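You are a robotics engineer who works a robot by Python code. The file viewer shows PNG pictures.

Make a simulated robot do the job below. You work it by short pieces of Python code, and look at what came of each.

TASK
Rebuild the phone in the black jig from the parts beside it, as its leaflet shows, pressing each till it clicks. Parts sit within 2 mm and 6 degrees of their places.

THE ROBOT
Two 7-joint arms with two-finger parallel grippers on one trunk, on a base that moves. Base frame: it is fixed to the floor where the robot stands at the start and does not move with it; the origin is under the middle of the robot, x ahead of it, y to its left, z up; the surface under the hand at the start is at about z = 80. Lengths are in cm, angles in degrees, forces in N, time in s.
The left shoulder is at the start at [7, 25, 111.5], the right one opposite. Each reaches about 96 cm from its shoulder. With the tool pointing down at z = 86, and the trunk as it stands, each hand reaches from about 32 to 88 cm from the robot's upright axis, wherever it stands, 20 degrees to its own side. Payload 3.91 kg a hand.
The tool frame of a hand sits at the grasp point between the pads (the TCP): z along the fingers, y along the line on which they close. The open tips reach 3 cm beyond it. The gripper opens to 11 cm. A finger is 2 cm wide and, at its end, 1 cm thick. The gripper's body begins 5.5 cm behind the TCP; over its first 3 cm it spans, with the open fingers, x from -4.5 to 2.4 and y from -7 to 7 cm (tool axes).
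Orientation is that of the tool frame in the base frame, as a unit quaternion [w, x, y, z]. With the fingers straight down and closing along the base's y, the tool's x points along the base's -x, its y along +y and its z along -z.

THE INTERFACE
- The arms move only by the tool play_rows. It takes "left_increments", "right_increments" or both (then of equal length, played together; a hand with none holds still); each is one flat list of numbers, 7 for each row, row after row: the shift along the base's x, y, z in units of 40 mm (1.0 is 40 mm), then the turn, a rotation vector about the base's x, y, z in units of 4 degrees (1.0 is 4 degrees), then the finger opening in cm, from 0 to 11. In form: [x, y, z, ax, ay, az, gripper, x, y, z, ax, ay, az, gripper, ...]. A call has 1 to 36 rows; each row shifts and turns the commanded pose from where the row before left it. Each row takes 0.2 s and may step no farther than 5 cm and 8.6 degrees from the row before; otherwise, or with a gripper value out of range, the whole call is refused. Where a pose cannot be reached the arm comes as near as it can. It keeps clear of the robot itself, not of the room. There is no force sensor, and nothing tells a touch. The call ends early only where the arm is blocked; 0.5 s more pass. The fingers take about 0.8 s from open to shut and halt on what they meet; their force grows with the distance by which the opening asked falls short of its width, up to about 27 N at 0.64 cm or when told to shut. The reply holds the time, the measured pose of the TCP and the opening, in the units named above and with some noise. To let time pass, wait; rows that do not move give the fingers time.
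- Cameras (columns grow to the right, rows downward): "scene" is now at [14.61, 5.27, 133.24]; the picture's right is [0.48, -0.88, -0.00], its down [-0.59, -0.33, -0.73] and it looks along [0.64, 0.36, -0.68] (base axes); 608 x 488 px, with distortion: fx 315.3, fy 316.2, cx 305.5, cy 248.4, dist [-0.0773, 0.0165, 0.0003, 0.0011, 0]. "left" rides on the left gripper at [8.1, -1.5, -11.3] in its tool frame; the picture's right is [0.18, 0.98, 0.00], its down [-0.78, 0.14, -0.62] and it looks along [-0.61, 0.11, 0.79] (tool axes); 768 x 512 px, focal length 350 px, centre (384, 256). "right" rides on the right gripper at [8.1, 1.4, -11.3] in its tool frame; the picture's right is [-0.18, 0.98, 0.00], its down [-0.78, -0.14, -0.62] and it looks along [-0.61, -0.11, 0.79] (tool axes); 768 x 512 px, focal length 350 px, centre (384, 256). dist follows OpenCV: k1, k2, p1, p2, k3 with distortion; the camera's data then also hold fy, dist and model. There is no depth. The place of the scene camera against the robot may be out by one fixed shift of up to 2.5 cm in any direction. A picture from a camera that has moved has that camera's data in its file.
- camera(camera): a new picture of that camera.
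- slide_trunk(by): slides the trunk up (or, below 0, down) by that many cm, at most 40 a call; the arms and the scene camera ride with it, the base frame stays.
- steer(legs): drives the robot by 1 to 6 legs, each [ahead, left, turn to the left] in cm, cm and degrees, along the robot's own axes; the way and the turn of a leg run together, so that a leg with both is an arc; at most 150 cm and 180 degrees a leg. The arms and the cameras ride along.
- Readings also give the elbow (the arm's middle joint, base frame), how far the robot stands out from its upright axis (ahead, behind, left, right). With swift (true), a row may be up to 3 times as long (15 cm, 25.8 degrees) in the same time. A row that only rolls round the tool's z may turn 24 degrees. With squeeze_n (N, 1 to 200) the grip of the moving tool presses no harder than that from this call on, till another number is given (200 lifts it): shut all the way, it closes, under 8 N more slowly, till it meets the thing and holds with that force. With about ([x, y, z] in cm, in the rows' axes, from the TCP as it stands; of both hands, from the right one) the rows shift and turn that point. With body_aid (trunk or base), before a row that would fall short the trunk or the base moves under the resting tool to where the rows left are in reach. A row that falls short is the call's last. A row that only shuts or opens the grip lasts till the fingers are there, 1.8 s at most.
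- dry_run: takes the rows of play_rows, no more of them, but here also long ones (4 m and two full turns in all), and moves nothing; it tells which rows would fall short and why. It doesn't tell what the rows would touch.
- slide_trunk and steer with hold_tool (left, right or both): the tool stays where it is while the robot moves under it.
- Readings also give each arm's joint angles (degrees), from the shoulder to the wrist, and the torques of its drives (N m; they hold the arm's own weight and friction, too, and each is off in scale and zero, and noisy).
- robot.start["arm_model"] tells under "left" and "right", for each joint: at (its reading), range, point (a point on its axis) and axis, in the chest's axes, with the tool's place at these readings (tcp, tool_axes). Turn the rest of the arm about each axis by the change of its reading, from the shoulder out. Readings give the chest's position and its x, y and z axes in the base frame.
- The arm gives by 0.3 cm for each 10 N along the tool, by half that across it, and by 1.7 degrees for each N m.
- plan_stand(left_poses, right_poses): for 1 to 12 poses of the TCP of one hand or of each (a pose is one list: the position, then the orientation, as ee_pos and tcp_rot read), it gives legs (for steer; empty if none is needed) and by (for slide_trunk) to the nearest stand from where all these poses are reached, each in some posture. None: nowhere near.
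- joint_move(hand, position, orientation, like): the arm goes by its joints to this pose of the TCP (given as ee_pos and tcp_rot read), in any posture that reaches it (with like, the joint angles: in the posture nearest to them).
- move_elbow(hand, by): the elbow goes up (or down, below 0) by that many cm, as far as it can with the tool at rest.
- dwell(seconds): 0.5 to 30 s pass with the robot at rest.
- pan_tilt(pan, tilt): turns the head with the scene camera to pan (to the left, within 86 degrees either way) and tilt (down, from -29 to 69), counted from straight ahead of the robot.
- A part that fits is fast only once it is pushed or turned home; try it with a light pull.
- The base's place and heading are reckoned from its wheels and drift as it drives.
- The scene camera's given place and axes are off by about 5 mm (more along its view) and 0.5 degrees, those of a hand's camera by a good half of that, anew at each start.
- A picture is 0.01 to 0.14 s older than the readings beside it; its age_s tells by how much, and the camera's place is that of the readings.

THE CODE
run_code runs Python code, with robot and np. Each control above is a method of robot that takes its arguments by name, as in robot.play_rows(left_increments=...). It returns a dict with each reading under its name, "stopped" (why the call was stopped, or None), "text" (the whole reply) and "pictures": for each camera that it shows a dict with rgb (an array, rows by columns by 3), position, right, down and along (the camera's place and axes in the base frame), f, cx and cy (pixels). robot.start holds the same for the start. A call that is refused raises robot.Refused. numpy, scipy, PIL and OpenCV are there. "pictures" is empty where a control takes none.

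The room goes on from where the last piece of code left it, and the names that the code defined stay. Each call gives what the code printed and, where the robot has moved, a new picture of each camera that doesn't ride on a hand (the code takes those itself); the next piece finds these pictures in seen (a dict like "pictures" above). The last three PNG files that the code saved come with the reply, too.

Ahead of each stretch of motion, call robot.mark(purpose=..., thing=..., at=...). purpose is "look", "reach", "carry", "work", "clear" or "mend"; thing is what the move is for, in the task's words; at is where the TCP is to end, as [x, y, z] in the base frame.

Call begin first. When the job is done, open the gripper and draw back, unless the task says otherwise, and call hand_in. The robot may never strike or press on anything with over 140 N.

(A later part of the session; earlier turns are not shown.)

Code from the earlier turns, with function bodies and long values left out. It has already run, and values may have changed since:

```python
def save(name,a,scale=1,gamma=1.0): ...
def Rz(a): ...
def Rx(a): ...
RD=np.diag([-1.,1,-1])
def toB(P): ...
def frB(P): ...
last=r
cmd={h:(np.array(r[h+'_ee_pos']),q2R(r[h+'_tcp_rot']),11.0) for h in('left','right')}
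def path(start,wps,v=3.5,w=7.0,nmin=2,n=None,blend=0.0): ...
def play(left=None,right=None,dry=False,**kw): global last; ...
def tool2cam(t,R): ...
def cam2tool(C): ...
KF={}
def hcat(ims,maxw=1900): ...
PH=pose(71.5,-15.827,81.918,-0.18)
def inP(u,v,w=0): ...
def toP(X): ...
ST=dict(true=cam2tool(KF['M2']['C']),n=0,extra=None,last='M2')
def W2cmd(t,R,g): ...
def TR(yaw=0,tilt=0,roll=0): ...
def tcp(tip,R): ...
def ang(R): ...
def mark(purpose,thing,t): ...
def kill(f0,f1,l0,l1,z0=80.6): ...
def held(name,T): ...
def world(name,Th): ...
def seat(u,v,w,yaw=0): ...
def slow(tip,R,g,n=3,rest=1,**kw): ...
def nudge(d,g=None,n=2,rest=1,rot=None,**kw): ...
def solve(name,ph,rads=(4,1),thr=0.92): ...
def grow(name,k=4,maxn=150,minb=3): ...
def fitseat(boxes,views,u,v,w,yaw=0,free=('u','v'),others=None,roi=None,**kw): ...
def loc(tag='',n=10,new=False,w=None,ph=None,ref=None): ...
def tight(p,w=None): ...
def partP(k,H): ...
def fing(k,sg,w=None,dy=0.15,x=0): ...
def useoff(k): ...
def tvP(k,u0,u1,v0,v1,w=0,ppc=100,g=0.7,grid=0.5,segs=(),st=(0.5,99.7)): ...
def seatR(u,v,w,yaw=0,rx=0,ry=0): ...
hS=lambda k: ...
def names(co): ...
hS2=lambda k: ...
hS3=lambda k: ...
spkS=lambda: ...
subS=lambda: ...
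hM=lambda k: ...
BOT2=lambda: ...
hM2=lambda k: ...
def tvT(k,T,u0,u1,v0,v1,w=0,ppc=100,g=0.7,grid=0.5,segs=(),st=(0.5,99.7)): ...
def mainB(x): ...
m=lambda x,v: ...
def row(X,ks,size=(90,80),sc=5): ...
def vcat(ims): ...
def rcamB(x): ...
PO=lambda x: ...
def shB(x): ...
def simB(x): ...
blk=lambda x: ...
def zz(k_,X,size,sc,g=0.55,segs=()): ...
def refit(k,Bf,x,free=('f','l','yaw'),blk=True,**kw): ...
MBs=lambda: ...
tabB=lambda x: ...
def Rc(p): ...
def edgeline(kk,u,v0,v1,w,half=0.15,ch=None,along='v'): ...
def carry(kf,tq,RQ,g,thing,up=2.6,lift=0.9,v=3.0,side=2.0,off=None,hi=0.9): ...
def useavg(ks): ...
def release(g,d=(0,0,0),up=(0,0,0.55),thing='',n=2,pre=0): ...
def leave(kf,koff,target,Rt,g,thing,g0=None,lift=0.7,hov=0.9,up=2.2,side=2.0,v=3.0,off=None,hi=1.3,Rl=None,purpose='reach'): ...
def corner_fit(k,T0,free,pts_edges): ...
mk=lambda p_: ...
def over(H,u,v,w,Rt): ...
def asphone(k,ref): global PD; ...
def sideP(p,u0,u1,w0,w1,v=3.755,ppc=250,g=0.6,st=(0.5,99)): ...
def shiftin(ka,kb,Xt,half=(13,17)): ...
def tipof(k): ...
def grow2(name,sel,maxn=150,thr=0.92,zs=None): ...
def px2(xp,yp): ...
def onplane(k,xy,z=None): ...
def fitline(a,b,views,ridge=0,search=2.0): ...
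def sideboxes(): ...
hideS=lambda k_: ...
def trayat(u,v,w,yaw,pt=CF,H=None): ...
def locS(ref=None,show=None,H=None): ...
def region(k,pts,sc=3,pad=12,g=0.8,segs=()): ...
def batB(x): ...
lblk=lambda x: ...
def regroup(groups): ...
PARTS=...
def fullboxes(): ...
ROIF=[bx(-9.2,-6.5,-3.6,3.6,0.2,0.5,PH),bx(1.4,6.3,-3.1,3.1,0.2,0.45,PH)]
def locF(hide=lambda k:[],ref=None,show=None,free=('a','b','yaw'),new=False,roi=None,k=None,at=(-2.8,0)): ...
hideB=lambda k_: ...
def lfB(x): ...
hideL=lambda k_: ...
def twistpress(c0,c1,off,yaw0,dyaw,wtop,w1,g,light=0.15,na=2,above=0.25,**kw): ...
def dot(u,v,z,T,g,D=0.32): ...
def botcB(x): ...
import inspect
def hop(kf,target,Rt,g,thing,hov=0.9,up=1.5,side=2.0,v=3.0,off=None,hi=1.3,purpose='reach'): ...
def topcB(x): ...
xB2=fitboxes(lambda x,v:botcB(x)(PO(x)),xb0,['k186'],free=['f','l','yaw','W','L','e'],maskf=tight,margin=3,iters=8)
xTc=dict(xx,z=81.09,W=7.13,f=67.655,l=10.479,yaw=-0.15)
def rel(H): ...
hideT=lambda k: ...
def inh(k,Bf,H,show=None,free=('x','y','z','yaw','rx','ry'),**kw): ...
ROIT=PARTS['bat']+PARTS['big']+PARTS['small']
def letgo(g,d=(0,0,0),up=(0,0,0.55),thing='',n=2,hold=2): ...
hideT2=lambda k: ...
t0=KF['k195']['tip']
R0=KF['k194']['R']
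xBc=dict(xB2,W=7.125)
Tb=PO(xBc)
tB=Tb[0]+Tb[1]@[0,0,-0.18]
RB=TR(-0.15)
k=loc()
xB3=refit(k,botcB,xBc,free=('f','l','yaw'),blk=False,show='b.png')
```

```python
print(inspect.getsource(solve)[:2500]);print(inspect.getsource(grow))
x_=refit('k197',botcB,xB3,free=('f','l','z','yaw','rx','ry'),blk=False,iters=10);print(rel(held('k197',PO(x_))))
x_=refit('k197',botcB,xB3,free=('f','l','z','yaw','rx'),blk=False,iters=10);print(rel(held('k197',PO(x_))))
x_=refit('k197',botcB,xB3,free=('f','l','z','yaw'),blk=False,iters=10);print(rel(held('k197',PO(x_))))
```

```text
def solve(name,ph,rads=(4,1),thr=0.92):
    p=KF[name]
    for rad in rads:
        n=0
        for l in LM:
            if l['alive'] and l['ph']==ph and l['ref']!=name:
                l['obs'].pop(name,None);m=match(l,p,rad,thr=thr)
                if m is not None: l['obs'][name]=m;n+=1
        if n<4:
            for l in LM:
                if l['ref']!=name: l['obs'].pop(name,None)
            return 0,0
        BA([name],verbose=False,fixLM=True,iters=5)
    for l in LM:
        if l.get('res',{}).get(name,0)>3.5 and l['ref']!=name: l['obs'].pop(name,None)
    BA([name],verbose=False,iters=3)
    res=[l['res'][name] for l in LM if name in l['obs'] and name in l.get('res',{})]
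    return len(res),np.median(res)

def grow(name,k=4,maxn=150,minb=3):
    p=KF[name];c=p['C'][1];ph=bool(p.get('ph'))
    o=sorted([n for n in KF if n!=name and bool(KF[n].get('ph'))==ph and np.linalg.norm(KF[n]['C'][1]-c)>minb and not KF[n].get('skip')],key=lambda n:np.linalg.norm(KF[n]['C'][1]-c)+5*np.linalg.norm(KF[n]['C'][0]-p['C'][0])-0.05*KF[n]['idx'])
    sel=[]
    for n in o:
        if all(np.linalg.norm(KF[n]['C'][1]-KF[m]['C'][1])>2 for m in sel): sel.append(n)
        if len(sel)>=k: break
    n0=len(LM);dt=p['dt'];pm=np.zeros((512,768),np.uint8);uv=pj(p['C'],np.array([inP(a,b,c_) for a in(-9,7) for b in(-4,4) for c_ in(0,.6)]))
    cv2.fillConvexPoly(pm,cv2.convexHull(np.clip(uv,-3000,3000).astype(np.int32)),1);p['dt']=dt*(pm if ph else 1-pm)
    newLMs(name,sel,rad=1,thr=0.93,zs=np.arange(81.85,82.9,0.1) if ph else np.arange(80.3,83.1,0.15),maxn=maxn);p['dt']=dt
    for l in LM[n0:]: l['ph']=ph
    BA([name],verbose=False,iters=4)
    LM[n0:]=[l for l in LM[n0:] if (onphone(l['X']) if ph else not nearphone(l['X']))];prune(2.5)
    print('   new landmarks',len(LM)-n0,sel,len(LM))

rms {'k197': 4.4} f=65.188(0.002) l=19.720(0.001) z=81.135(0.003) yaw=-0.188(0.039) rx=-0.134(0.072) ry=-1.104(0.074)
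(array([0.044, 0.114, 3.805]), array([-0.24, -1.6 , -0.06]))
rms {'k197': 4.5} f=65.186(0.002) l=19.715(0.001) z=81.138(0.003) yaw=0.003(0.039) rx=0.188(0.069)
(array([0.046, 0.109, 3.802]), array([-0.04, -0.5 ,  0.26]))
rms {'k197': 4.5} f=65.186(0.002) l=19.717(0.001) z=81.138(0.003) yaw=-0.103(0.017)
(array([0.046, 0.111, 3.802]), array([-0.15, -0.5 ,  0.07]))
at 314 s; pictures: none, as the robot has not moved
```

```python
def anchor(k,Bf,xt,x0=None,show=None,**kw):
    """shift keyframe k so that the part stands at its known place"""
    x_=refit(k,Bf,x0 or xt,free=('f','l','z','yaw'),blk=False,iters=10,show=show,**kw)
    p=KF[k];t,R=cam2tool(p['C']);dR=Rz(xt['yaw']-x_['yaw']);c=np.array([x_['f'],x_['l'],x_['z']]);c1=np.array([xt['f'],xt['l'],xt['z']])
    t2=c1+dR@(t-c);R2=dR@R;p['C']=tool2cam(t2,R2);p['tip']=t2+R2@[0,0,3.];p['R']=R2;ST.update(true=(t2,R2))
    print('   anchored tip',p['tip'].round(3),ang(R2).round(2),'true-cmd',(t2-toB(p['cmd'][0])).round(3),'part in hand',rel(held(k,PO(xt))))
xBc=dict(xBc,f=65.24,l=19.57,yaw=-0.12,z=81.09)
anchor('k197',botcB,xBc,x_)
Tb=PO(xBc);tB=Tb[0]+[0,0,-0.15];RB=TR(-0.12)
slow(tB+[0,-0.03,0],RB,7.7,n=3,rest=1)
k=loc();anchor(k,botcB,xBc,show='b.png')
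```

```text
rms {'k197': 4.5} f=65.181(0.002) l=19.715(0.001) z=81.148(0.003) yaw=-0.088(0.017)
   anchored tip [65.298 19.462 81.881] [ 0.01 -0.5  -0.07] true-cmd [ 0.333 -0.697  0.225] part in hand (array([0.051, 0.109, 3.792]), array([-0.13, -0.5 ,  0.07]))
k198 t 315.5 n 0 chi 0.00 tip [65.197 19.761 80.862] ypr [-0.01  0.1   0.13] true-cmd [ 0.285 -0.483  0.147] vs prior [ 0. -0.  0.] w 7.67 F 
rms {'k198': 5.4} f=65.207(0.005) l=19.899(0.002) z=81.089(0.008) yaw=-0.033(0.040)
   anchored tip [65.23  19.432 80.863] [-0.1   0.1   0.13] true-cmd [ 0.318 -0.811  0.148] part in hand (array([-0.01 ,  0.138,  2.773]), array([-0.02,  0.1 , -0.13]))
at 316 s; pictures: scene, b.png
```

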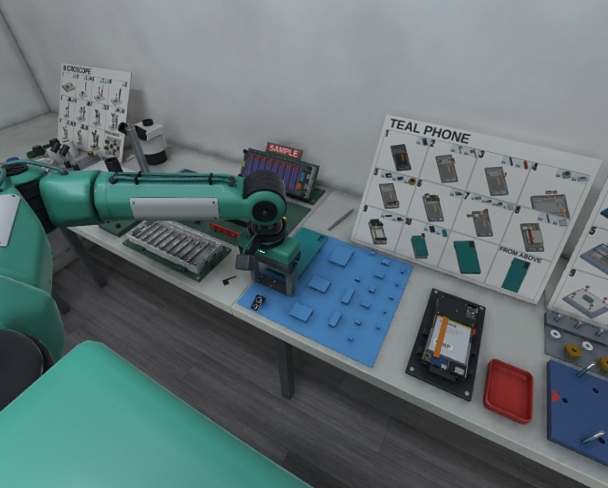

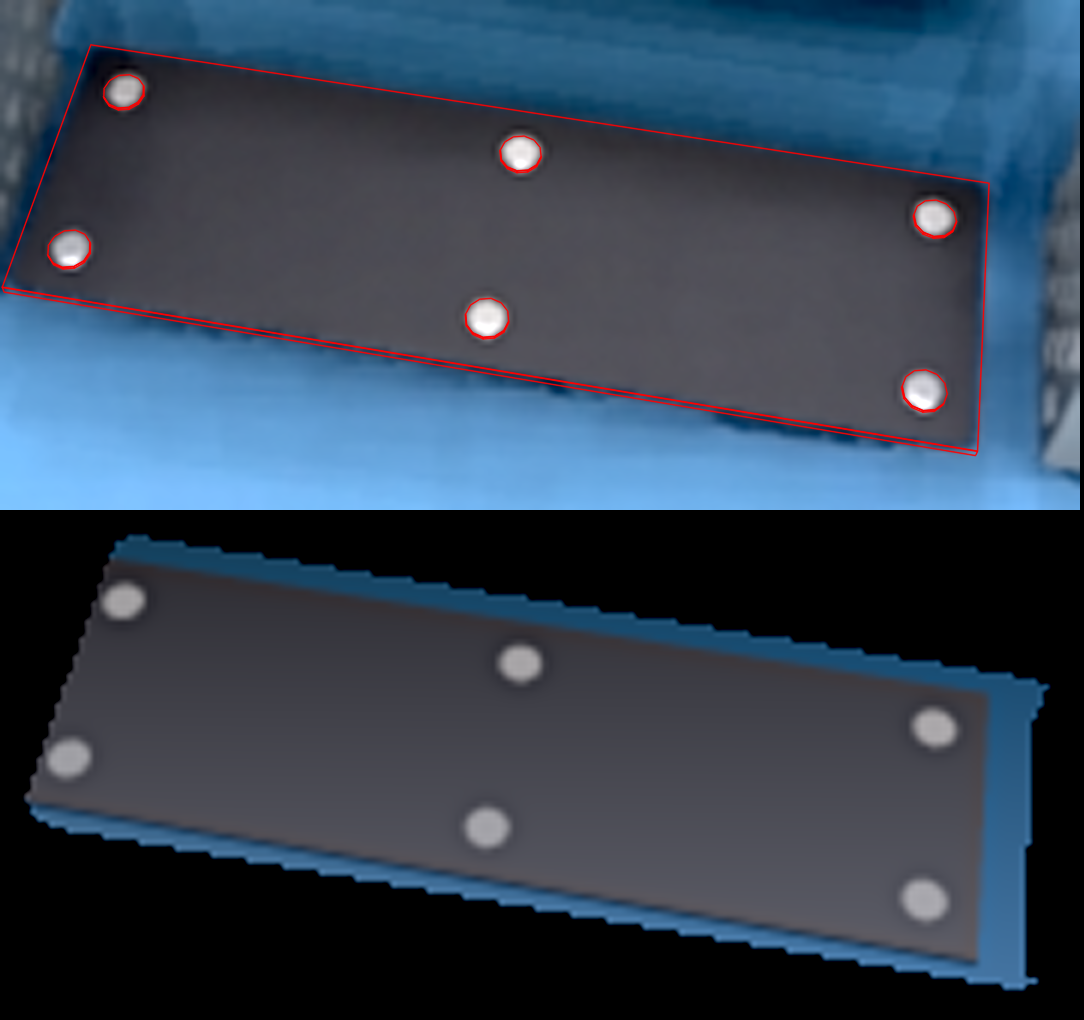

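```python
c=cmd['left'];p_=c[0]+frB(np.array([0,0.13,0.03]))
play([(p_,c[1],c[2]),(p_,c[1],0.0)],squeeze_n=7.5)
k=loc()
HBc=inh(k,botcB(xBc),(np.array([0,0,2.8]),RD.T),show='b.png',free=('x','y','z','yaw','rx'),margin=3);print(rel(HBc))
HBc2=inh(k,botcB(xBc),HBc,margin=3);print(rel(HBc2),last['left_width'])
save('a.png',hcat([region(k_,[[63.5,24.5,81],[63.5,14.5,81],[67,24,81],[67,15,81]],4) for k_ in['k198',k]]))
```

```text
k199 t 316.4 n 5 chi 1.82 tip [65.189 19.741 81.029] ypr [-0.12 -0.    0.1 ] true-cmd [ 0.282 -0.631  0.285] vs prior [ 0.03 -0.07  0.05] w 7.17 F 
rms {'k199': 5.3} f=65.196(0.004) l=19.731(0.002) z=81.237(0.007) yaw=-0.353(0.081) rx=-1.355(0.129)
(array([-0.008, -0.01 ,  2.792]), array([-0.23, -0.  , -1.46]))
rms {'k199': 5.1} f=65.202(0.004) l=19.730(0.002) z=81.231(0.007) yaw=-0.474(0.080) rx=-1.680(0.142) ry=-1.855(0.143)
(array([-0.014, -0.011,  2.799]), array([-0.35, -1.86, -1.78])) 7.17
at 316 s; pictures: scene, b.png, a.png
```

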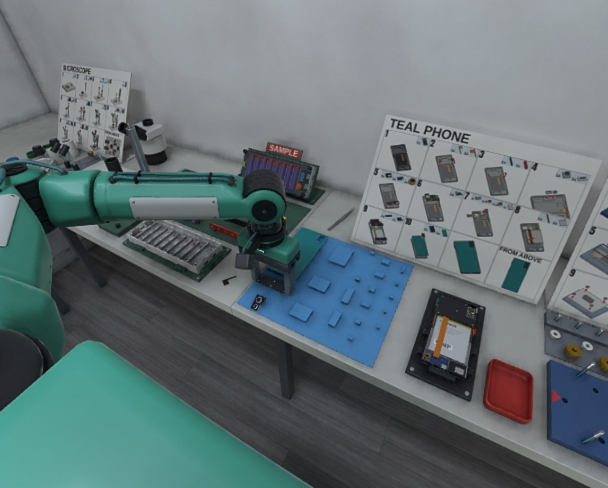

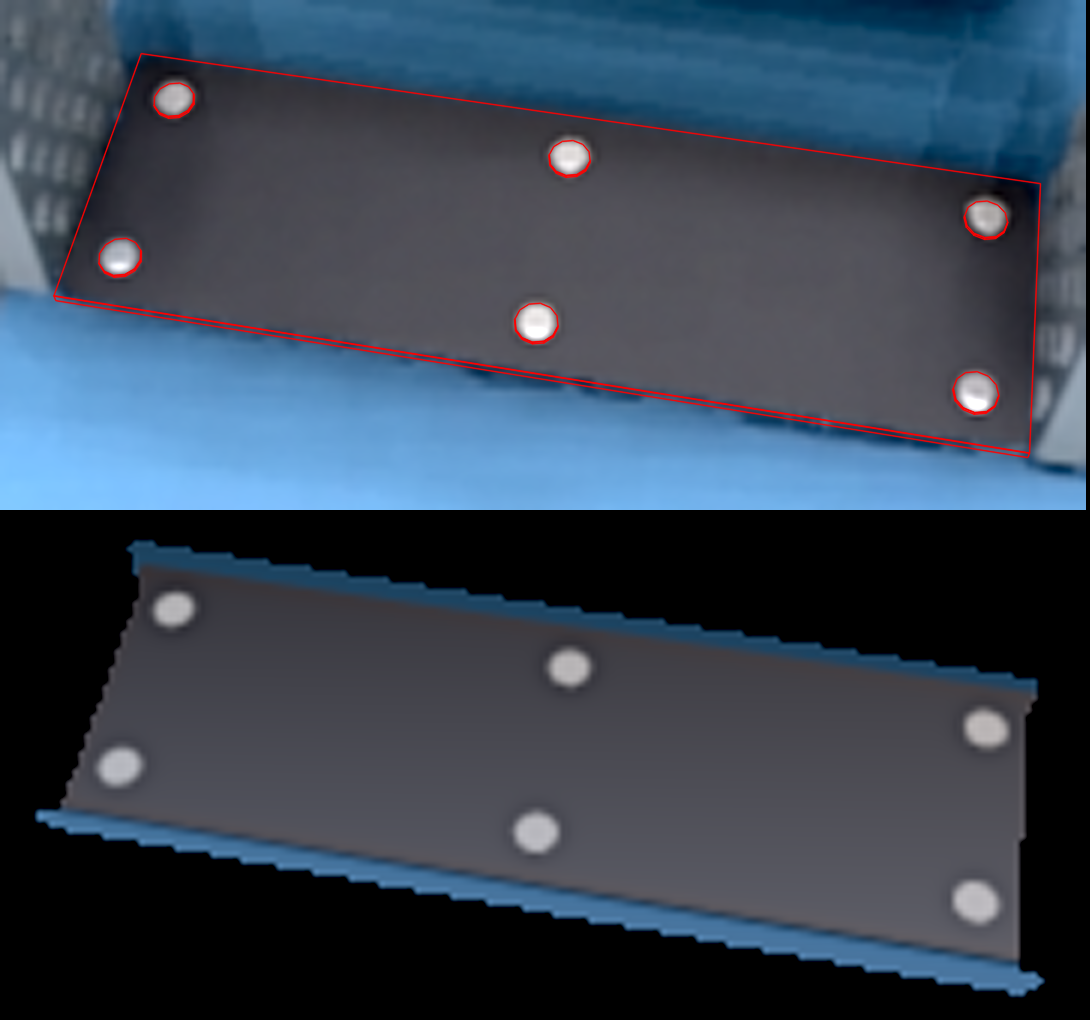

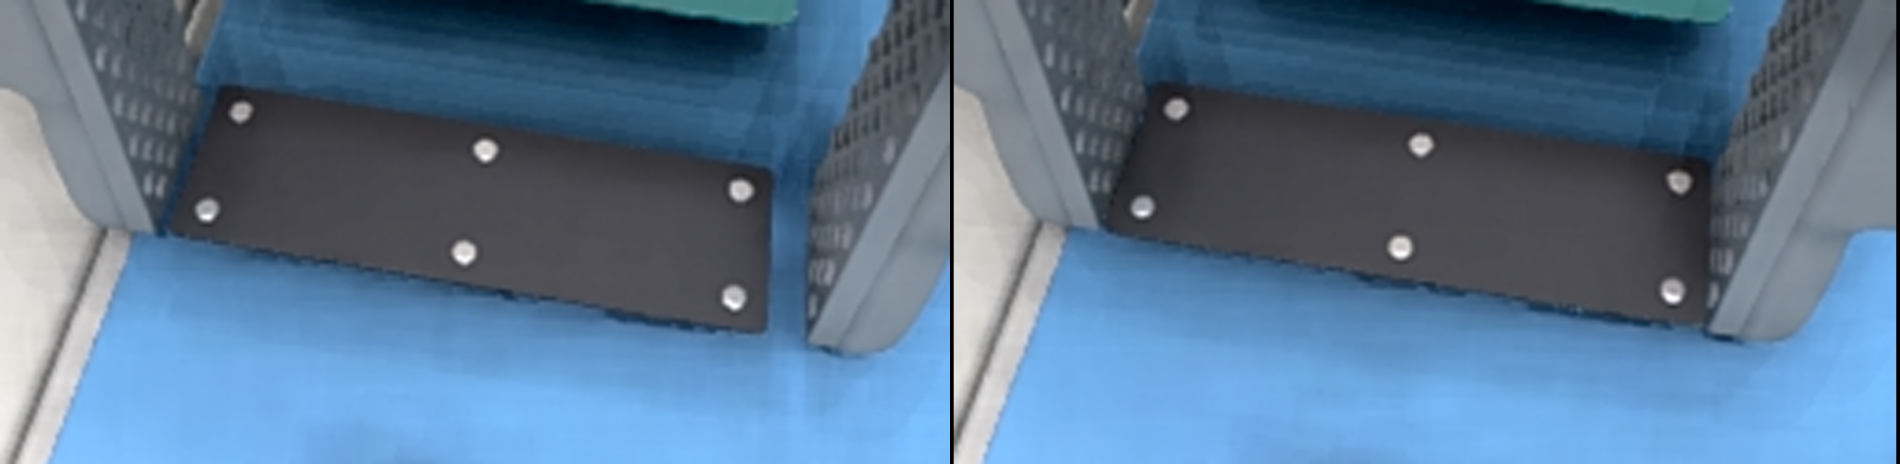

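```python
kill(63.9,66.6,15.7,23.4,80.85)
HBc=(np.array([-0.01,-0.01,2.795]),RD.T@Rz(-0.25)@Rx(-1.55));print(rel(HBc))
RQ=PH[1]@TR(0.25);tq=over(HBc,-8.10,0,1.65,RQ);print(toP(tq))
print([ (n,(cam2tool(KF[n]['C'])[0]-toB(KF[n]['cmd'][0])).round(2),KF[n]['tip'].round(1)) for n in KF if not n.endswith('p') and n.startswith('k') and 'tip' in KF[n] and KF[n]['tip'][0]<65.5 and KF[n]['tip'][1]<-12][:14])
```

```text
(array([-0.01 , -0.01 ,  2.795]), array([-0.25,  0.  , -1.55]))
[-8.11004354  0.00995627  1.445     ]
[('k93', array([ 0.32, -0.34,  0.18]), array([ 64.9, -12.3,  84.6])), ('k94', array([ 0.35, -0.46,  0.16]), array([ 63.7, -15. ,  82.7])), ('k95', array([ 0.26, -0.51,  0.24]), array([ 63.5, -15. ,  82.2])), ('k96', array([ 0.24, -0.48,  0.27]), array([ 63.5, -14.9,  82.1])), ('k97', array([ 0.27, -0.45,  0.27]), array([ 63.6, -14.9,  82.6])), ('k98', array([ 0.26, -0.48,  0.71]), array([ 64.1, -14.8,  82.1])), ('k102', array([ 0.4 , -0.23,  0.28]), array([ 63.4, -17.7,  83. ])), ('k103', array([ 0.37, -0.35,  0.27]), array([ 63.2, -17.9,  82.6])), ('k104', array([ 0.32, -0.31,  0.3 ]), array([ 63.1, -17.8,  82.5])), ('k105', array([ 0.3 , -0.36,  0.33]), array([ 63.1, -17.9,  82.5])), ('k106', array([ 0.26, -0.37,  0.27]), array([ 63.1, -17.9,  82.5])), ('k107', array([ 0.22, -0.37,  0.26]), array([ 63.3, -17.8,  82.9])), ('k108', array([ 0.17, -0.44,  0.77]), array([ 63.3, -17.9,  82.4])), ('k109', array([ 0.29, -0.36,  0.2 ]), array([ 64.5, -17.2,  84. ]))]
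at 316 s; pictures: none, as the robot has not moved
```

```python
carry('k199',tq,RQ,0,'bottom cover (step 9)',off=['k93','k94','k95','k97','k102','k103','k109'],up=2.4)
hideB=lambda k:botcB(xBc)(world(k,HBc))
ROIB2=ROIF+PARTS['bat']
k=locF(hide=hideB,roi=ROIB2,at=(-7.5,0),show='a.png')
H2=inh(k,botcB(xBc),HBc,show='b.png',others=fullboxes(),free=('x','y','z','yaw','rx'));print(rel(H2),rel(HBc));print(partP(k,H2),partP(k,HBc))
save('c.png',KF[k]['rgb'][::-1,::-1],2,0.8)
```

```text
k200 t 320.6 n 169 chi 1.15 tip [ 63.49  -15.794  83.395] ypr [ 0.5   0.14 -0.25] true-cmd [ 0.459 -0.41   0.26 ] vs prior [ 0.16 -0.07 -0.02] w 7.17 F 
rms {'k200': 10.9} a=0.015(0.002) b=0.006(0.002) yaw=-0.019(0.029)
   phonefit {'du': -0.029, 'dv': 0.04, 'yaw': -0.019} tip in P [-7.982 -0.035  1.477] [ 0.52  0.14 -0.25]
rms {'k200p': 5.8} f=63.537(0.005) l=-15.842(0.002) z=83.599(0.008) yaw=0.162(0.091) rx=-2.202(0.149)
(array([-0.019, -0.006,  2.797]), array([-0.36,  0.  , -1.95])) (array([-0.01 , -0.01 ,  2.795]), array([-0.25,  0.  , -1.55]))
(array([-7.963, -0.04 ,  1.681]), array([ 0.34, -0.14, -2.2 ])) (array([-7.972, -0.044,  1.682]), array([ 0.45, -0.14, -1.8 ]))
at 321 s; pictures: scene, a.png, b.png, c.png
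```

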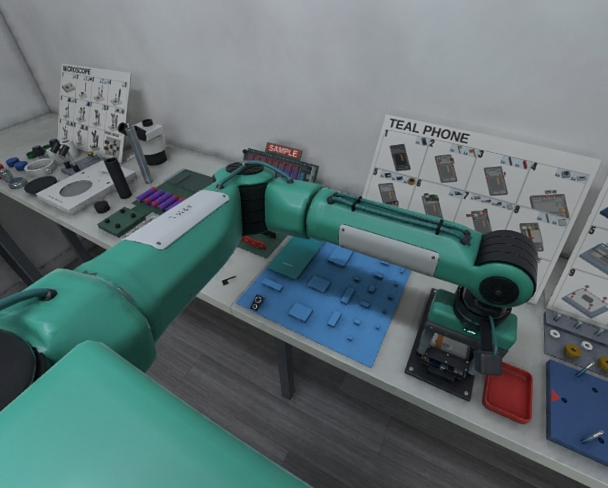

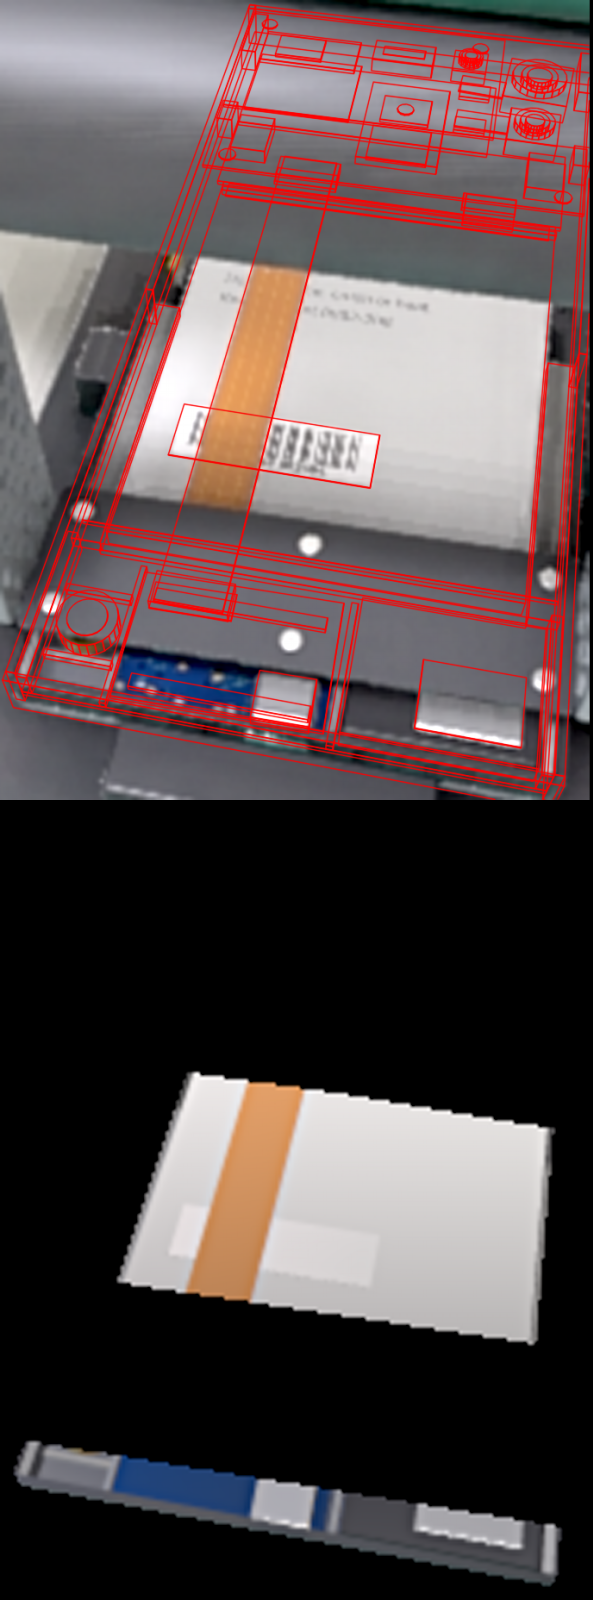

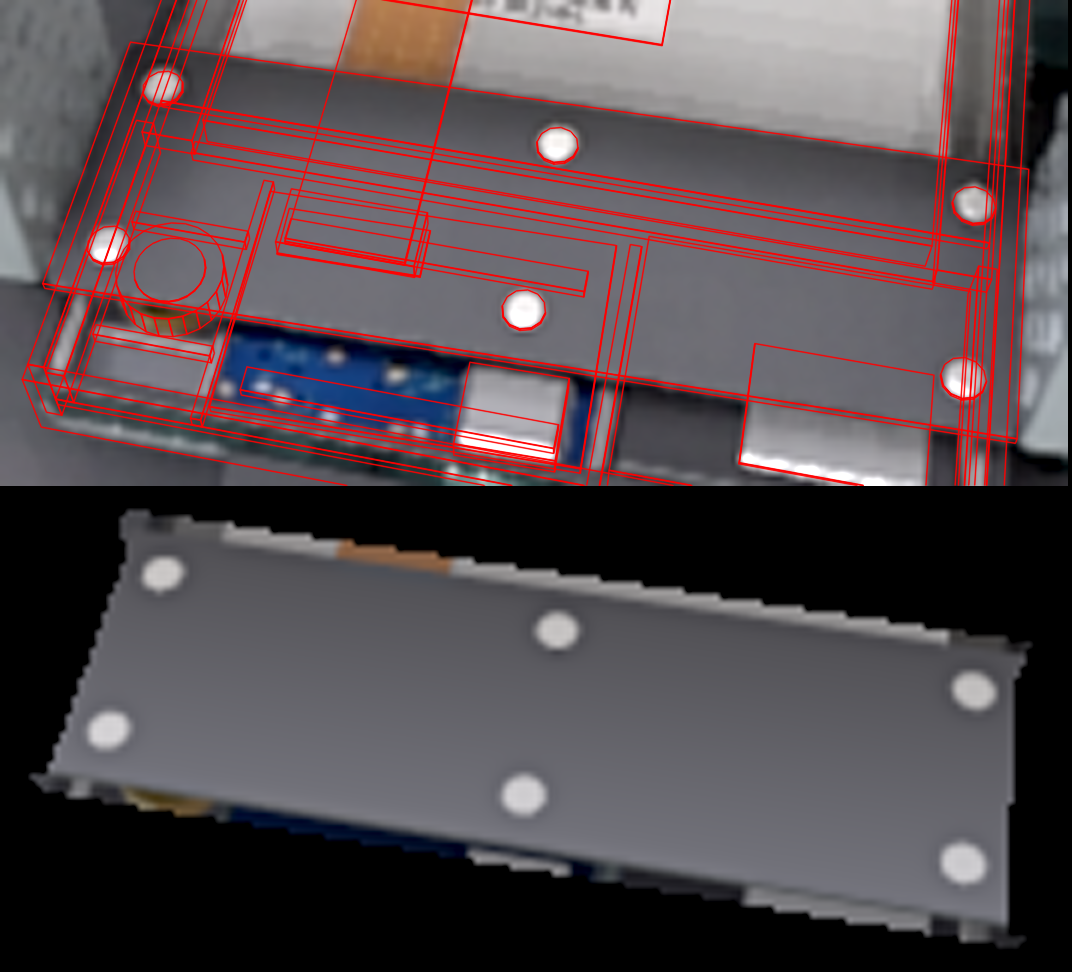

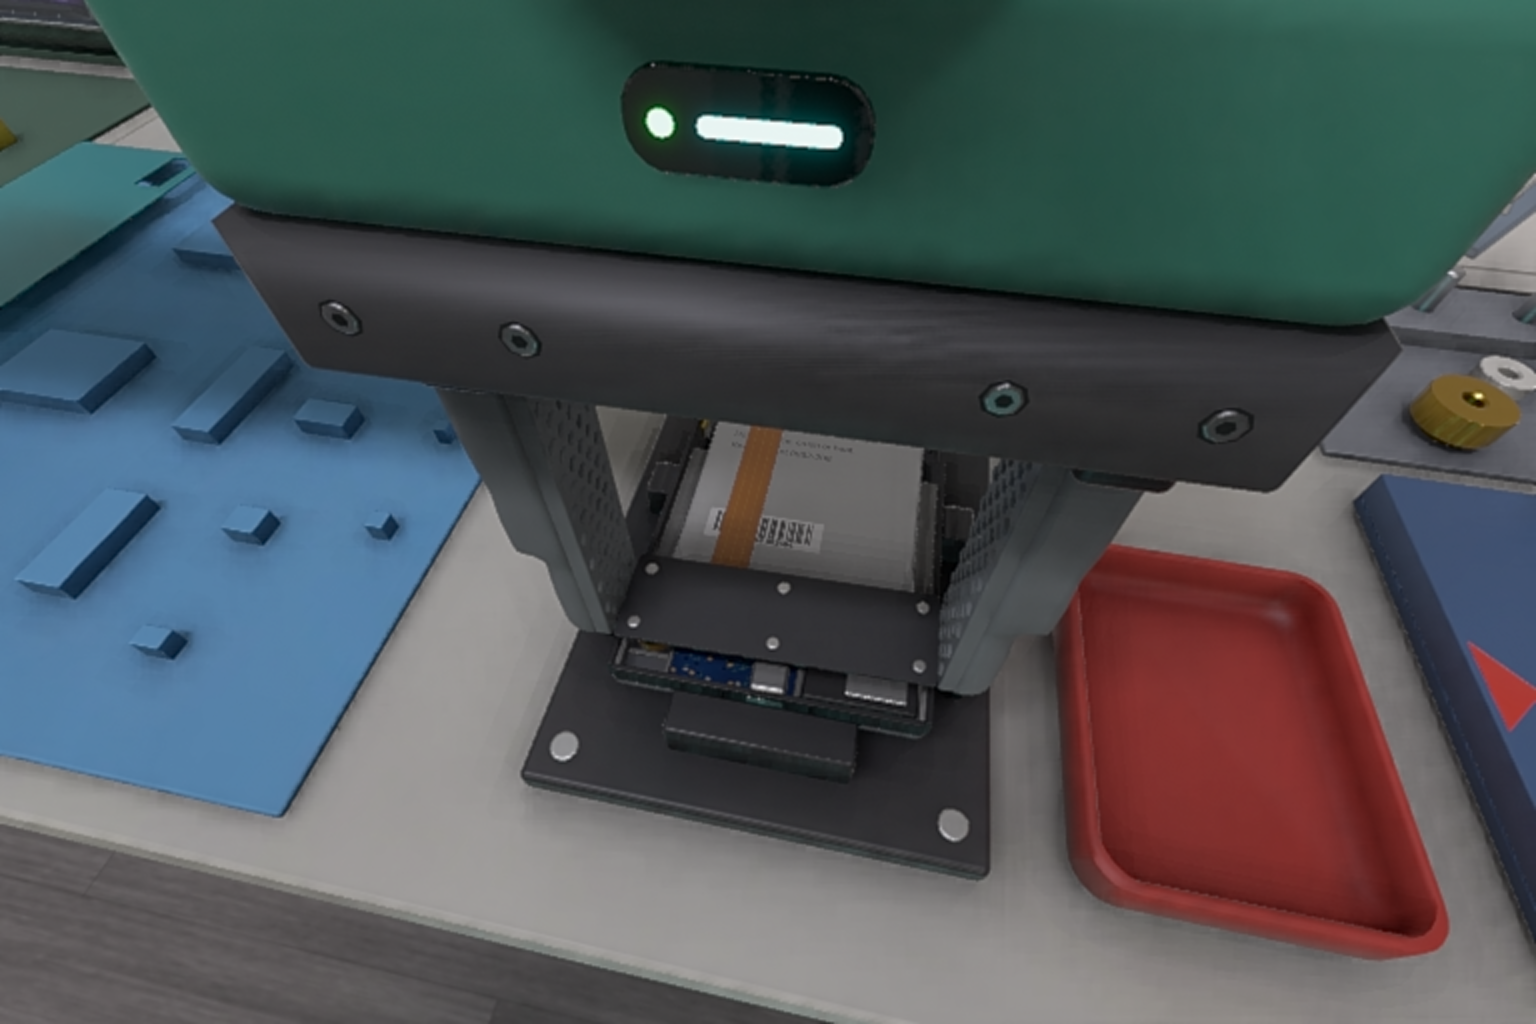

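```python
HBc=(np.array([-0.014,-0.008,2.796]),RD.T@Rz(-0.3)@Rx(-1.75))
def shiftoff(d):
    t0,R0=ST['true'];ST['true']=(t0+np.array(d,float),R0)
shiftoff((-0.07,-0.02,0))
RQ=PH[1]@TR(0.3);tq=over(HBc,-8.11,0,0.9,RQ);print(toP(tq))
slow(tq,RQ,0,n=3,rest=1)
k=locF(hide=hideB,roi=ROIB2,at=(-7.5,0))
H2=inh(k,botcB(xBc),HBc,show='b.png',others=fullboxes(),free=('x','y','z','yaw','rx'));print(rel(H2));print(partP(k,H2),partP(k,HBc),fing(k,1,dy=0.1),fing(k,-1,dy=0.1))
```

```text
[-8.12404170e+00  7.92658684e-03  6.96000000e-01]
k201 t 321.7 n 162 chi 1.25 tip [ 63.415 -15.773  82.661] ypr [-0.   -0.06  0.08] true-cmd [ 0.46  -0.457  0.308] vs prior [0.14 0.01 0.06] w 7.17 F 
rms {'k201': 9.5} a=-0.010(0.004) b=-0.001(0.003) yaw=0.014(0.045)
   phonefit {'du': -0.039, 'dv': 0.044, 'yaw': 0.014} tip in P [-8.046 -0.014  0.743] [-0.02 -0.06  0.08]
rms {'k201p': 6.1} f=63.475(0.004) l=-15.822(0.002) z=82.868(0.007) yaw=-0.371(0.081) rx=-1.880(0.135)
(array([-0.022, -0.007,  2.793]), array([-0.36, -0.  , -1.96]))
(array([-8.025, -0.021,  0.95 ]), array([-0.19,  0.06, -1.88])) (array([-8.032, -0.022,  0.947]), array([-0.14,  0.06, -1.67])) [-8.057  3.671  0.748] [-8.036 -3.699  0.738]
at 322 s; pictures: scene, b.png
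```

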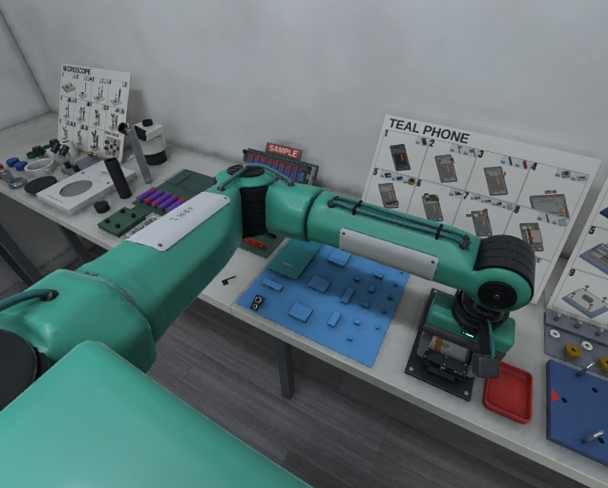

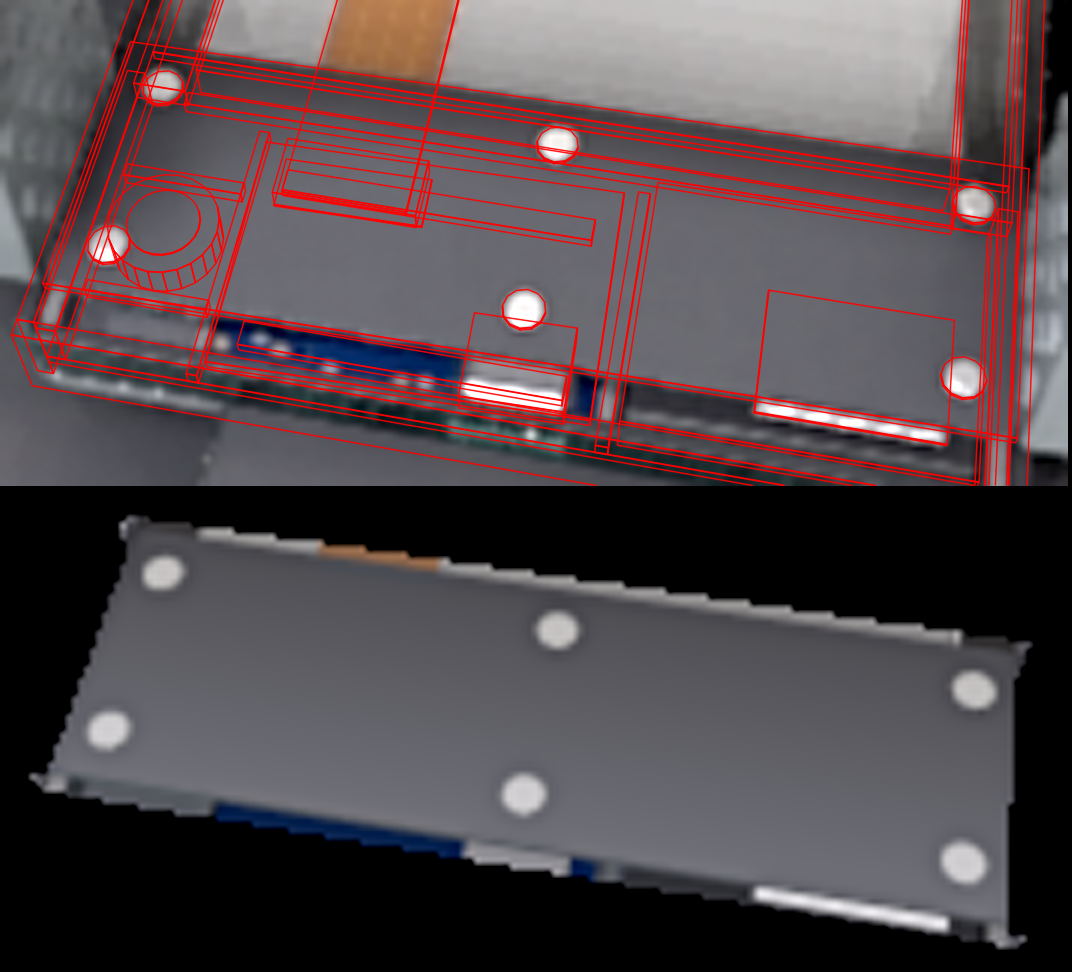

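```python
nudge((-0.11,0.02,-0.09),n=1,rest=1)
k=locF(hide=hideB,roi=ROIB2,at=(-7.5,0))
H2=inh(k,botcB(xBc),HBc,others=fullboxes(),free=('x','y','z','yaw','rx'));print(rel(H2));print(partP(k,H2),partP(k,HBc),fing(k,1,dy=0.1),fing(k,-1,dy=0.1))
```

```text
k202 t 322.2 n 152 chi 1.00 tip [ 63.191 -15.674  82.571] ypr [ 0.01 -0.07  0.08] true-cmd [ 0.346 -0.378  0.307] vs prior [0.09 0.02 0.03] w 7.17 F 
rms {'k202': 8.5} a=0.006(0.007) b=-0.000(0.004) yaw=0.012(0.060)
   phonefit {'du': -0.033, 'dv': 0.043, 'yaw': 0.012} tip in P [-8.277  0.086  0.653] [-0.   -0.07  0.08]
rms {'k202p': 7.5} f=63.249(0.005) l=-15.720(0.002) z=82.740(0.008) yaw=-0.118(0.097) rx=-1.359(0.161)
(array([-0.025, -0.005,  2.83 ]), array([-0.12,  0.  , -1.44]))
(array([-8.251,  0.081,  0.822]), array([ 0.06,  0.07, -1.36])) (array([-8.262,  0.077,  0.857]), array([-0.12,  0.07, -1.67])) [-8.288  3.771  0.658] [-8.265 -3.599  0.647]
at 322 s; pictures: scene
```

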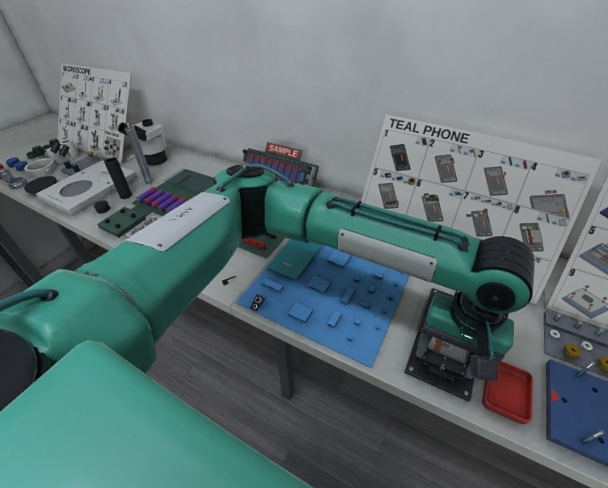

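```python
nudge((0.13,-0.075,0.0),n=1,rest=1)
k=locF(hide=hideB,roi=ROIB2,at=(-7.5,0),free=('b',))
H2=inh(k,botcB(xBc),HBc,others=fullboxes(),free=('x','y','z','yaw','rx'));print(rel(H2));print(partP(k,H2),partP(k,HBc),fing(k,1,dy=0.1),fing(k,-1,dy=0.1))
```

```text
k203 t 322.7 n 159 chi 1.08 tip [ 63.327 -15.839  82.504] ypr [ 0.01 -0.07  0.08] true-cmd [ 0.352 -0.468  0.24 ] vs prior [0.19 0.07 0.02] w 7.17 F 
rms {'k203': 8.6} b=-0.003(0.002)
   phonefit {'du': -0.033, 'dv': 0.041, 'yaw': 0.012} tip in P [-8.141 -0.077  0.586] [-0.   -0.07  0.08]
rms {'k203p': 6.6} f=63.357(0.004) l=-15.888(0.002) z=82.729(0.008) yaw=-0.273(0.093) rx=-1.908(0.154)
(array([ 2.000e-03, -9.000e-03,  2.774e+00]), array([-0.27,  0.  , -1.99]))
(array([-8.143, -0.087,  0.811]), array([-0.09,  0.07, -1.91])) (array([-8.126, -0.085,  0.79 ]), array([-0.12,  0.07, -1.67])) [-8.152  3.608  0.591] [-8.129 -3.762  0.581]
at 323 s; pictures: scene
```

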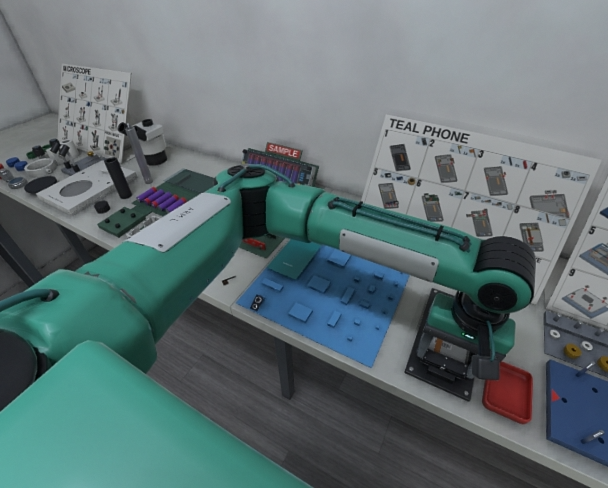

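```python
nudge((0.0,0.045,0.04),n=1,rest=1)
k=locF(hide=hideB,roi=ROIB2,at=(-7.5,0),free=('b',))
print(partP(k,HBc),fing(k,1,dy=0.1),fing(k,-1,dy=0.1))
for k_ in ['k200','k201','k202','k203',k[:-1]]:
    r=KF[k_]['read'];print(k_,np.round(r['left_joint angles'] if 'left_joint angles' in r else 0,2))
print([a for a in r.keys() if a.startswith('left')])
```

```text
k204 t 323.2 n 157 chi 1.09 tip [ 63.319 -15.751  82.515] ypr [ 0.   -0.06  0.06] true-cmd [ 0.344 -0.423  0.211] vs prior [ 0.08  0.09 -0.  ] w 7.17 F 
rms {'k204': 8.5} b=-0.002(0.002)
   phonefit {'du': -0.033, 'dv': 0.038, 'yaw': 0.012} tip in P [-8.149  0.014  0.597] [-0.01 -0.06  0.06]
(array([-8.135e+00,  6.000e-03,  8.010e-01]), array([-0.13,  0.06, -1.69])) [-8.16   3.699  0.6  ] [-8.138 -3.671  0.593]
k200 [ 78.3  15.5 -86.7 107.9  78.9 -93.2  92.9]
k201 [ 77.8  15.4 -87.3 107.6  78.4 -93.   92.3]
k202 [ 77.7  15.5 -87.4 108.   78.3 -93.   92.6]
k203 [ 77.6  15.3 -87.4 107.6  78.3 -92.9  92.4]
k204 [ 77.6  15.4 -87.3 107.7  78.3 -92.9  92.4]
['left_ee_pos', 'left_tcp_rot', 'left_width', 'left_joint angles', 'left_joint torques', 'left_elbow', "left joints allow a turn about the tool's z of"]
at 323 s; pictures: scene
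```

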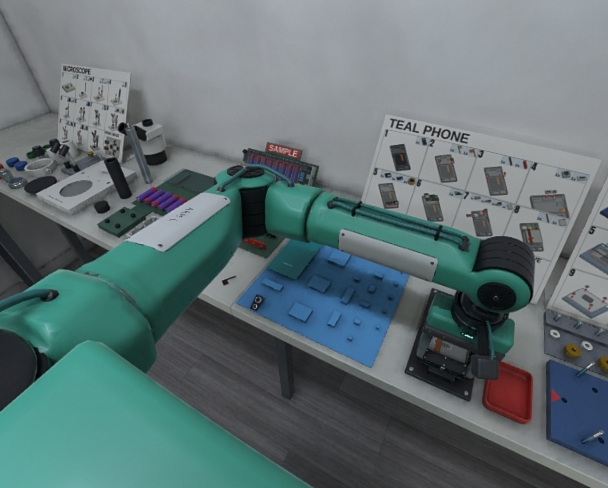

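```python
letgo(7.65,d=(0,0,0),up=(0,0,0.6),thing='bottom cover (step 9)',hold=2)
hideB2=lambda k:botcB(xBc)(seat(-8.14,0,0.6))
k=locF(hide=hideB2,roi=ROIB2,at=(-7.5,0),free=('b','yaw'))
xs=fitseat(botcB(xBc),[k],-8.13,0,0.575,0,free=('u','v','yaw'),others=fullboxes(),maskf=tight,margin=2,show='a.png')
xs2=fitseat(botcB(xBc),[k],xs['u'],xs['v'],0.575,xs['yaw'],free=('u','v','w','yaw','rx','ry'),others=fullboxes(),maskf=tight,margin=2)
save('b.png',region(k,[inP(-10,4.5,.5),inP(-10,-4.5,.5),inP(-5.5,4.5,.5),inP(-5.5,-4.5,.5)],6))
```

```text
k205 t 324.5 n 171 chi 1.07 tip [ 63.358 -15.696  83.109] ypr [ 0.01 -0.09  0.11] true-cmd [ 0.385 -0.372  0.205] vs prior [ 0.16  0.04 -0.06] w 7.66 F 
rms {'k205': 7.6} b=-0.001(0.002) yaw=-0.006(0.036)
   phonefit {'du': -0.033, 'dv': 0.035, 'yaw': -0.006} tip in P [-8.11   0.07   1.191] [ 0.02 -0.09  0.11]
rms {'k205p': 4.9} u=-8.119(0.001) v=0.013(0.001) yaw=0.140(0.025)
rms {'k205p': 4.8} u=-8.107(0.002) v=0.016(0.001) w=0.559(0.004) yaw=0.151(0.052) rx=0.105(0.094) ry=-1.071(0.099)
at 325 s; pictures: scene, a.png, b.png
```

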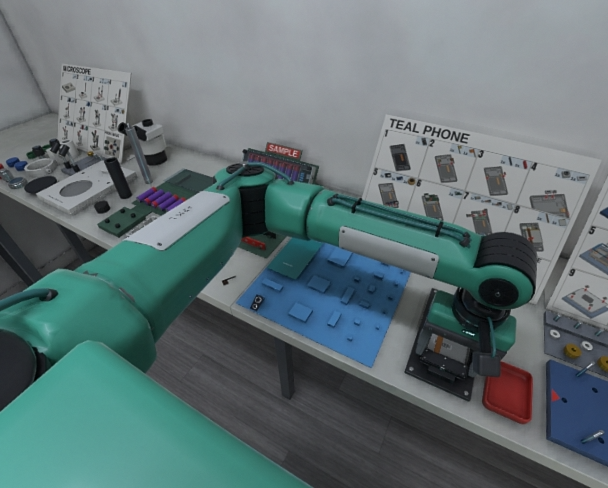

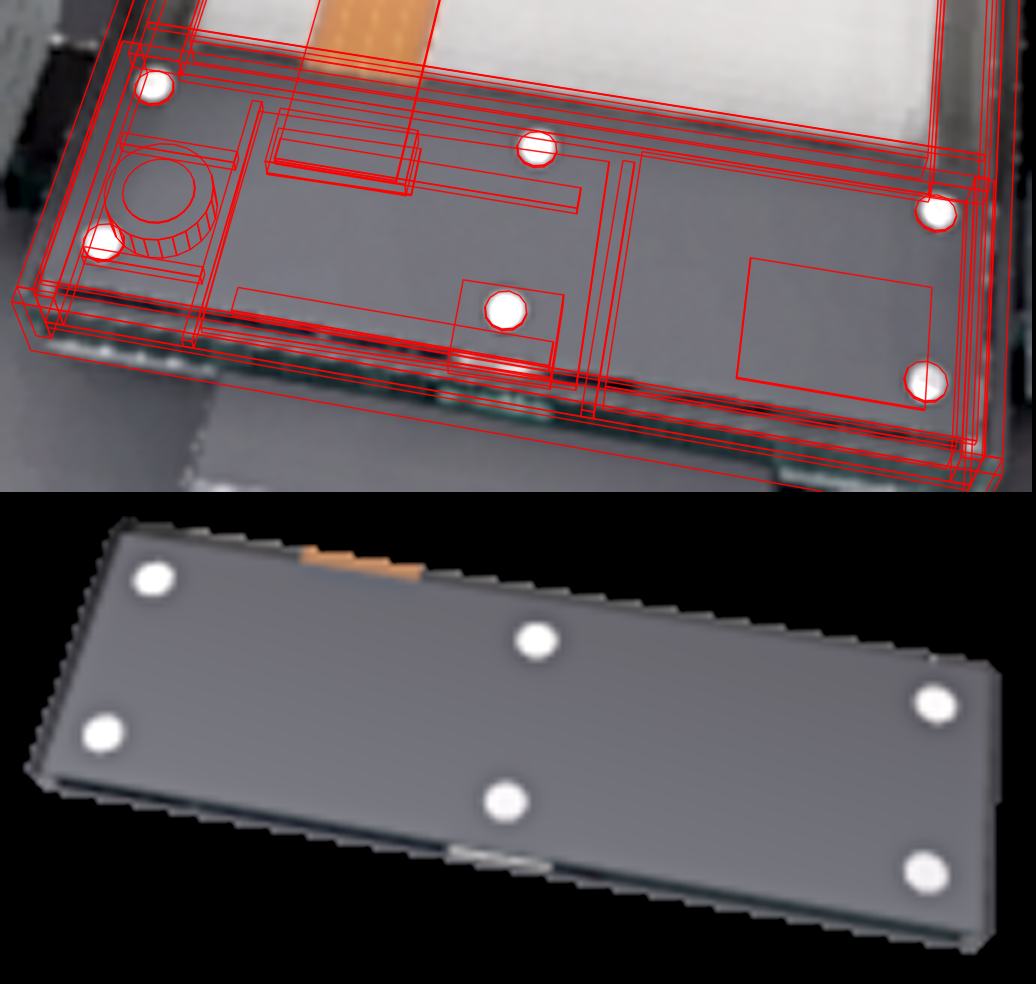

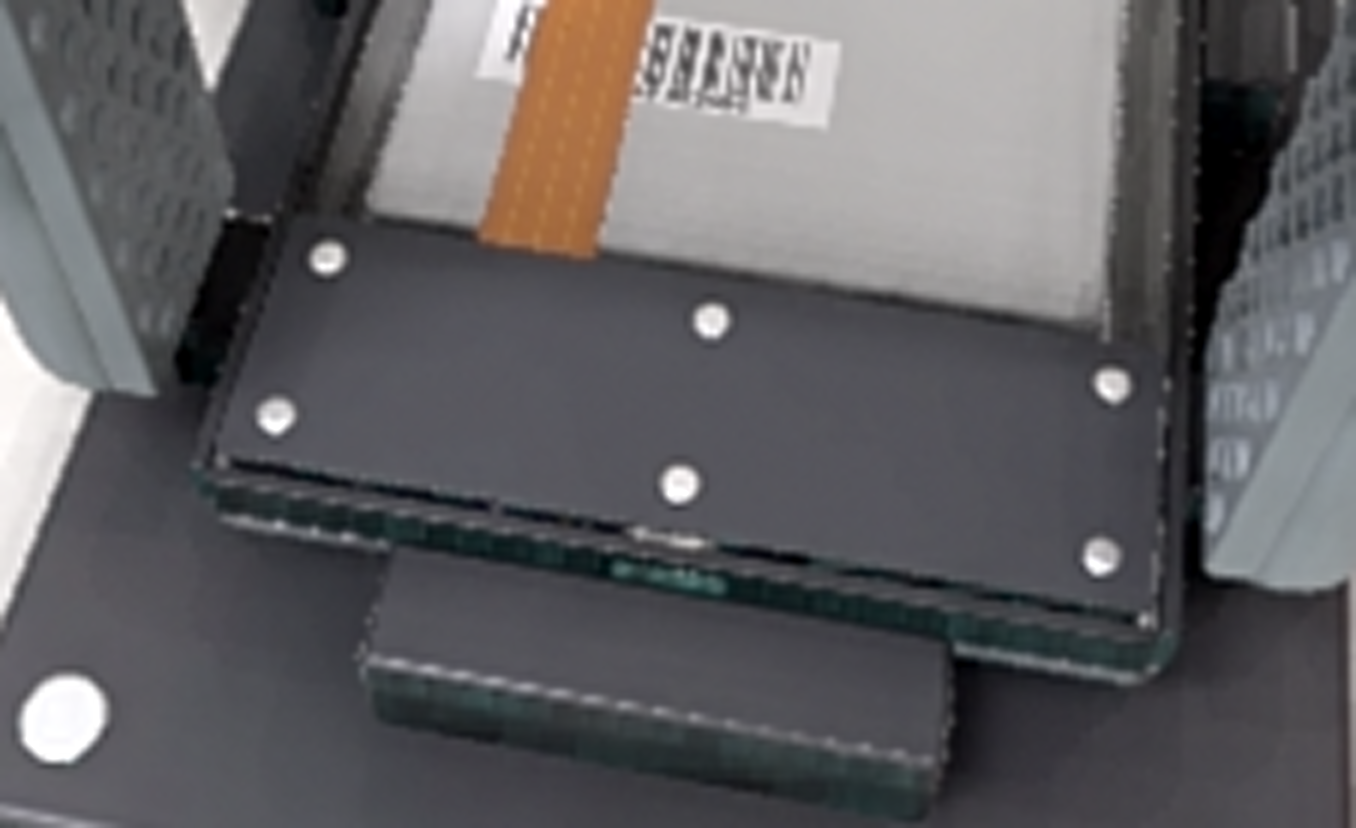

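```python
Rp=PH[1]@TR(0)
mark('work','bottom cover (step 9)',tcp(inP(-8.07,0.0,0.52),Rp))
P0=W2cmd(tcp(inP(-8.08,0.03,0.95),Rp),Rp,0.1);P1=W2cmd(tcp(inP(-8.08,0.03,0.02),Rp),Rp,0.1)
play([(a,b,0.1) for a,b,_ in path(cmd['left'],[P0],n=3)]+path(P0,[P1],n=4)+[P1],squeeze_n=200)
k=locF(hide=hideB2,roi=ROIB2,at=(-7.5,0),free=('b',),ref='k205')
xs=fitseat(botcB(xBc),[k],-8.13,0,0.475,0,free=('u','v','yaw'),others=fullboxes(),maskf=tight,margin=2)
xs2=fitseat(botcB(xBc),[k],xs['u'],xs['v'],0.475,xs['yaw'],free=('u','v','w','yaw','rx'),others=fullboxes(),maskf=tight,margin=2)
save('b.png',region(k,[inP(-10,4.5,.5),inP(-10,-4.5,.5),inP(-5.5,4.5,.5),inP(-5.5,-4.5,.5)],6))
```

```text
k206 t 326.2 n 204 chi 1.09 tip [ 63.342 -15.781  82.458] ypr [-0.01 -0.15  0.19] true-cmd [ 0.346 -0.427  0.725] vs prior [ 0.09  0.03 -0.01] w 0.01 F [-1.3  1.3 11.6]
rms {'k206': 3.8} b=0.014(0.002)
   phonefit {'du': -0.033, 'dv': 0.049, 'yaw': -0.006} tip in P [-8.126 -0.03   0.54 ] [-0.   -0.15  0.19]
rms {'k206p': 5.8} u=-8.127(0.002) v=-0.022(0.002) yaw=0.026(0.025)
rms {'k206p': 5.7} u=-8.134(0.003) v=-0.022(0.002) w=0.490(0.006) yaw=-0.110(0.072) rx=-0.235(0.124)
at 326 s; pictures: scene, b.png
```

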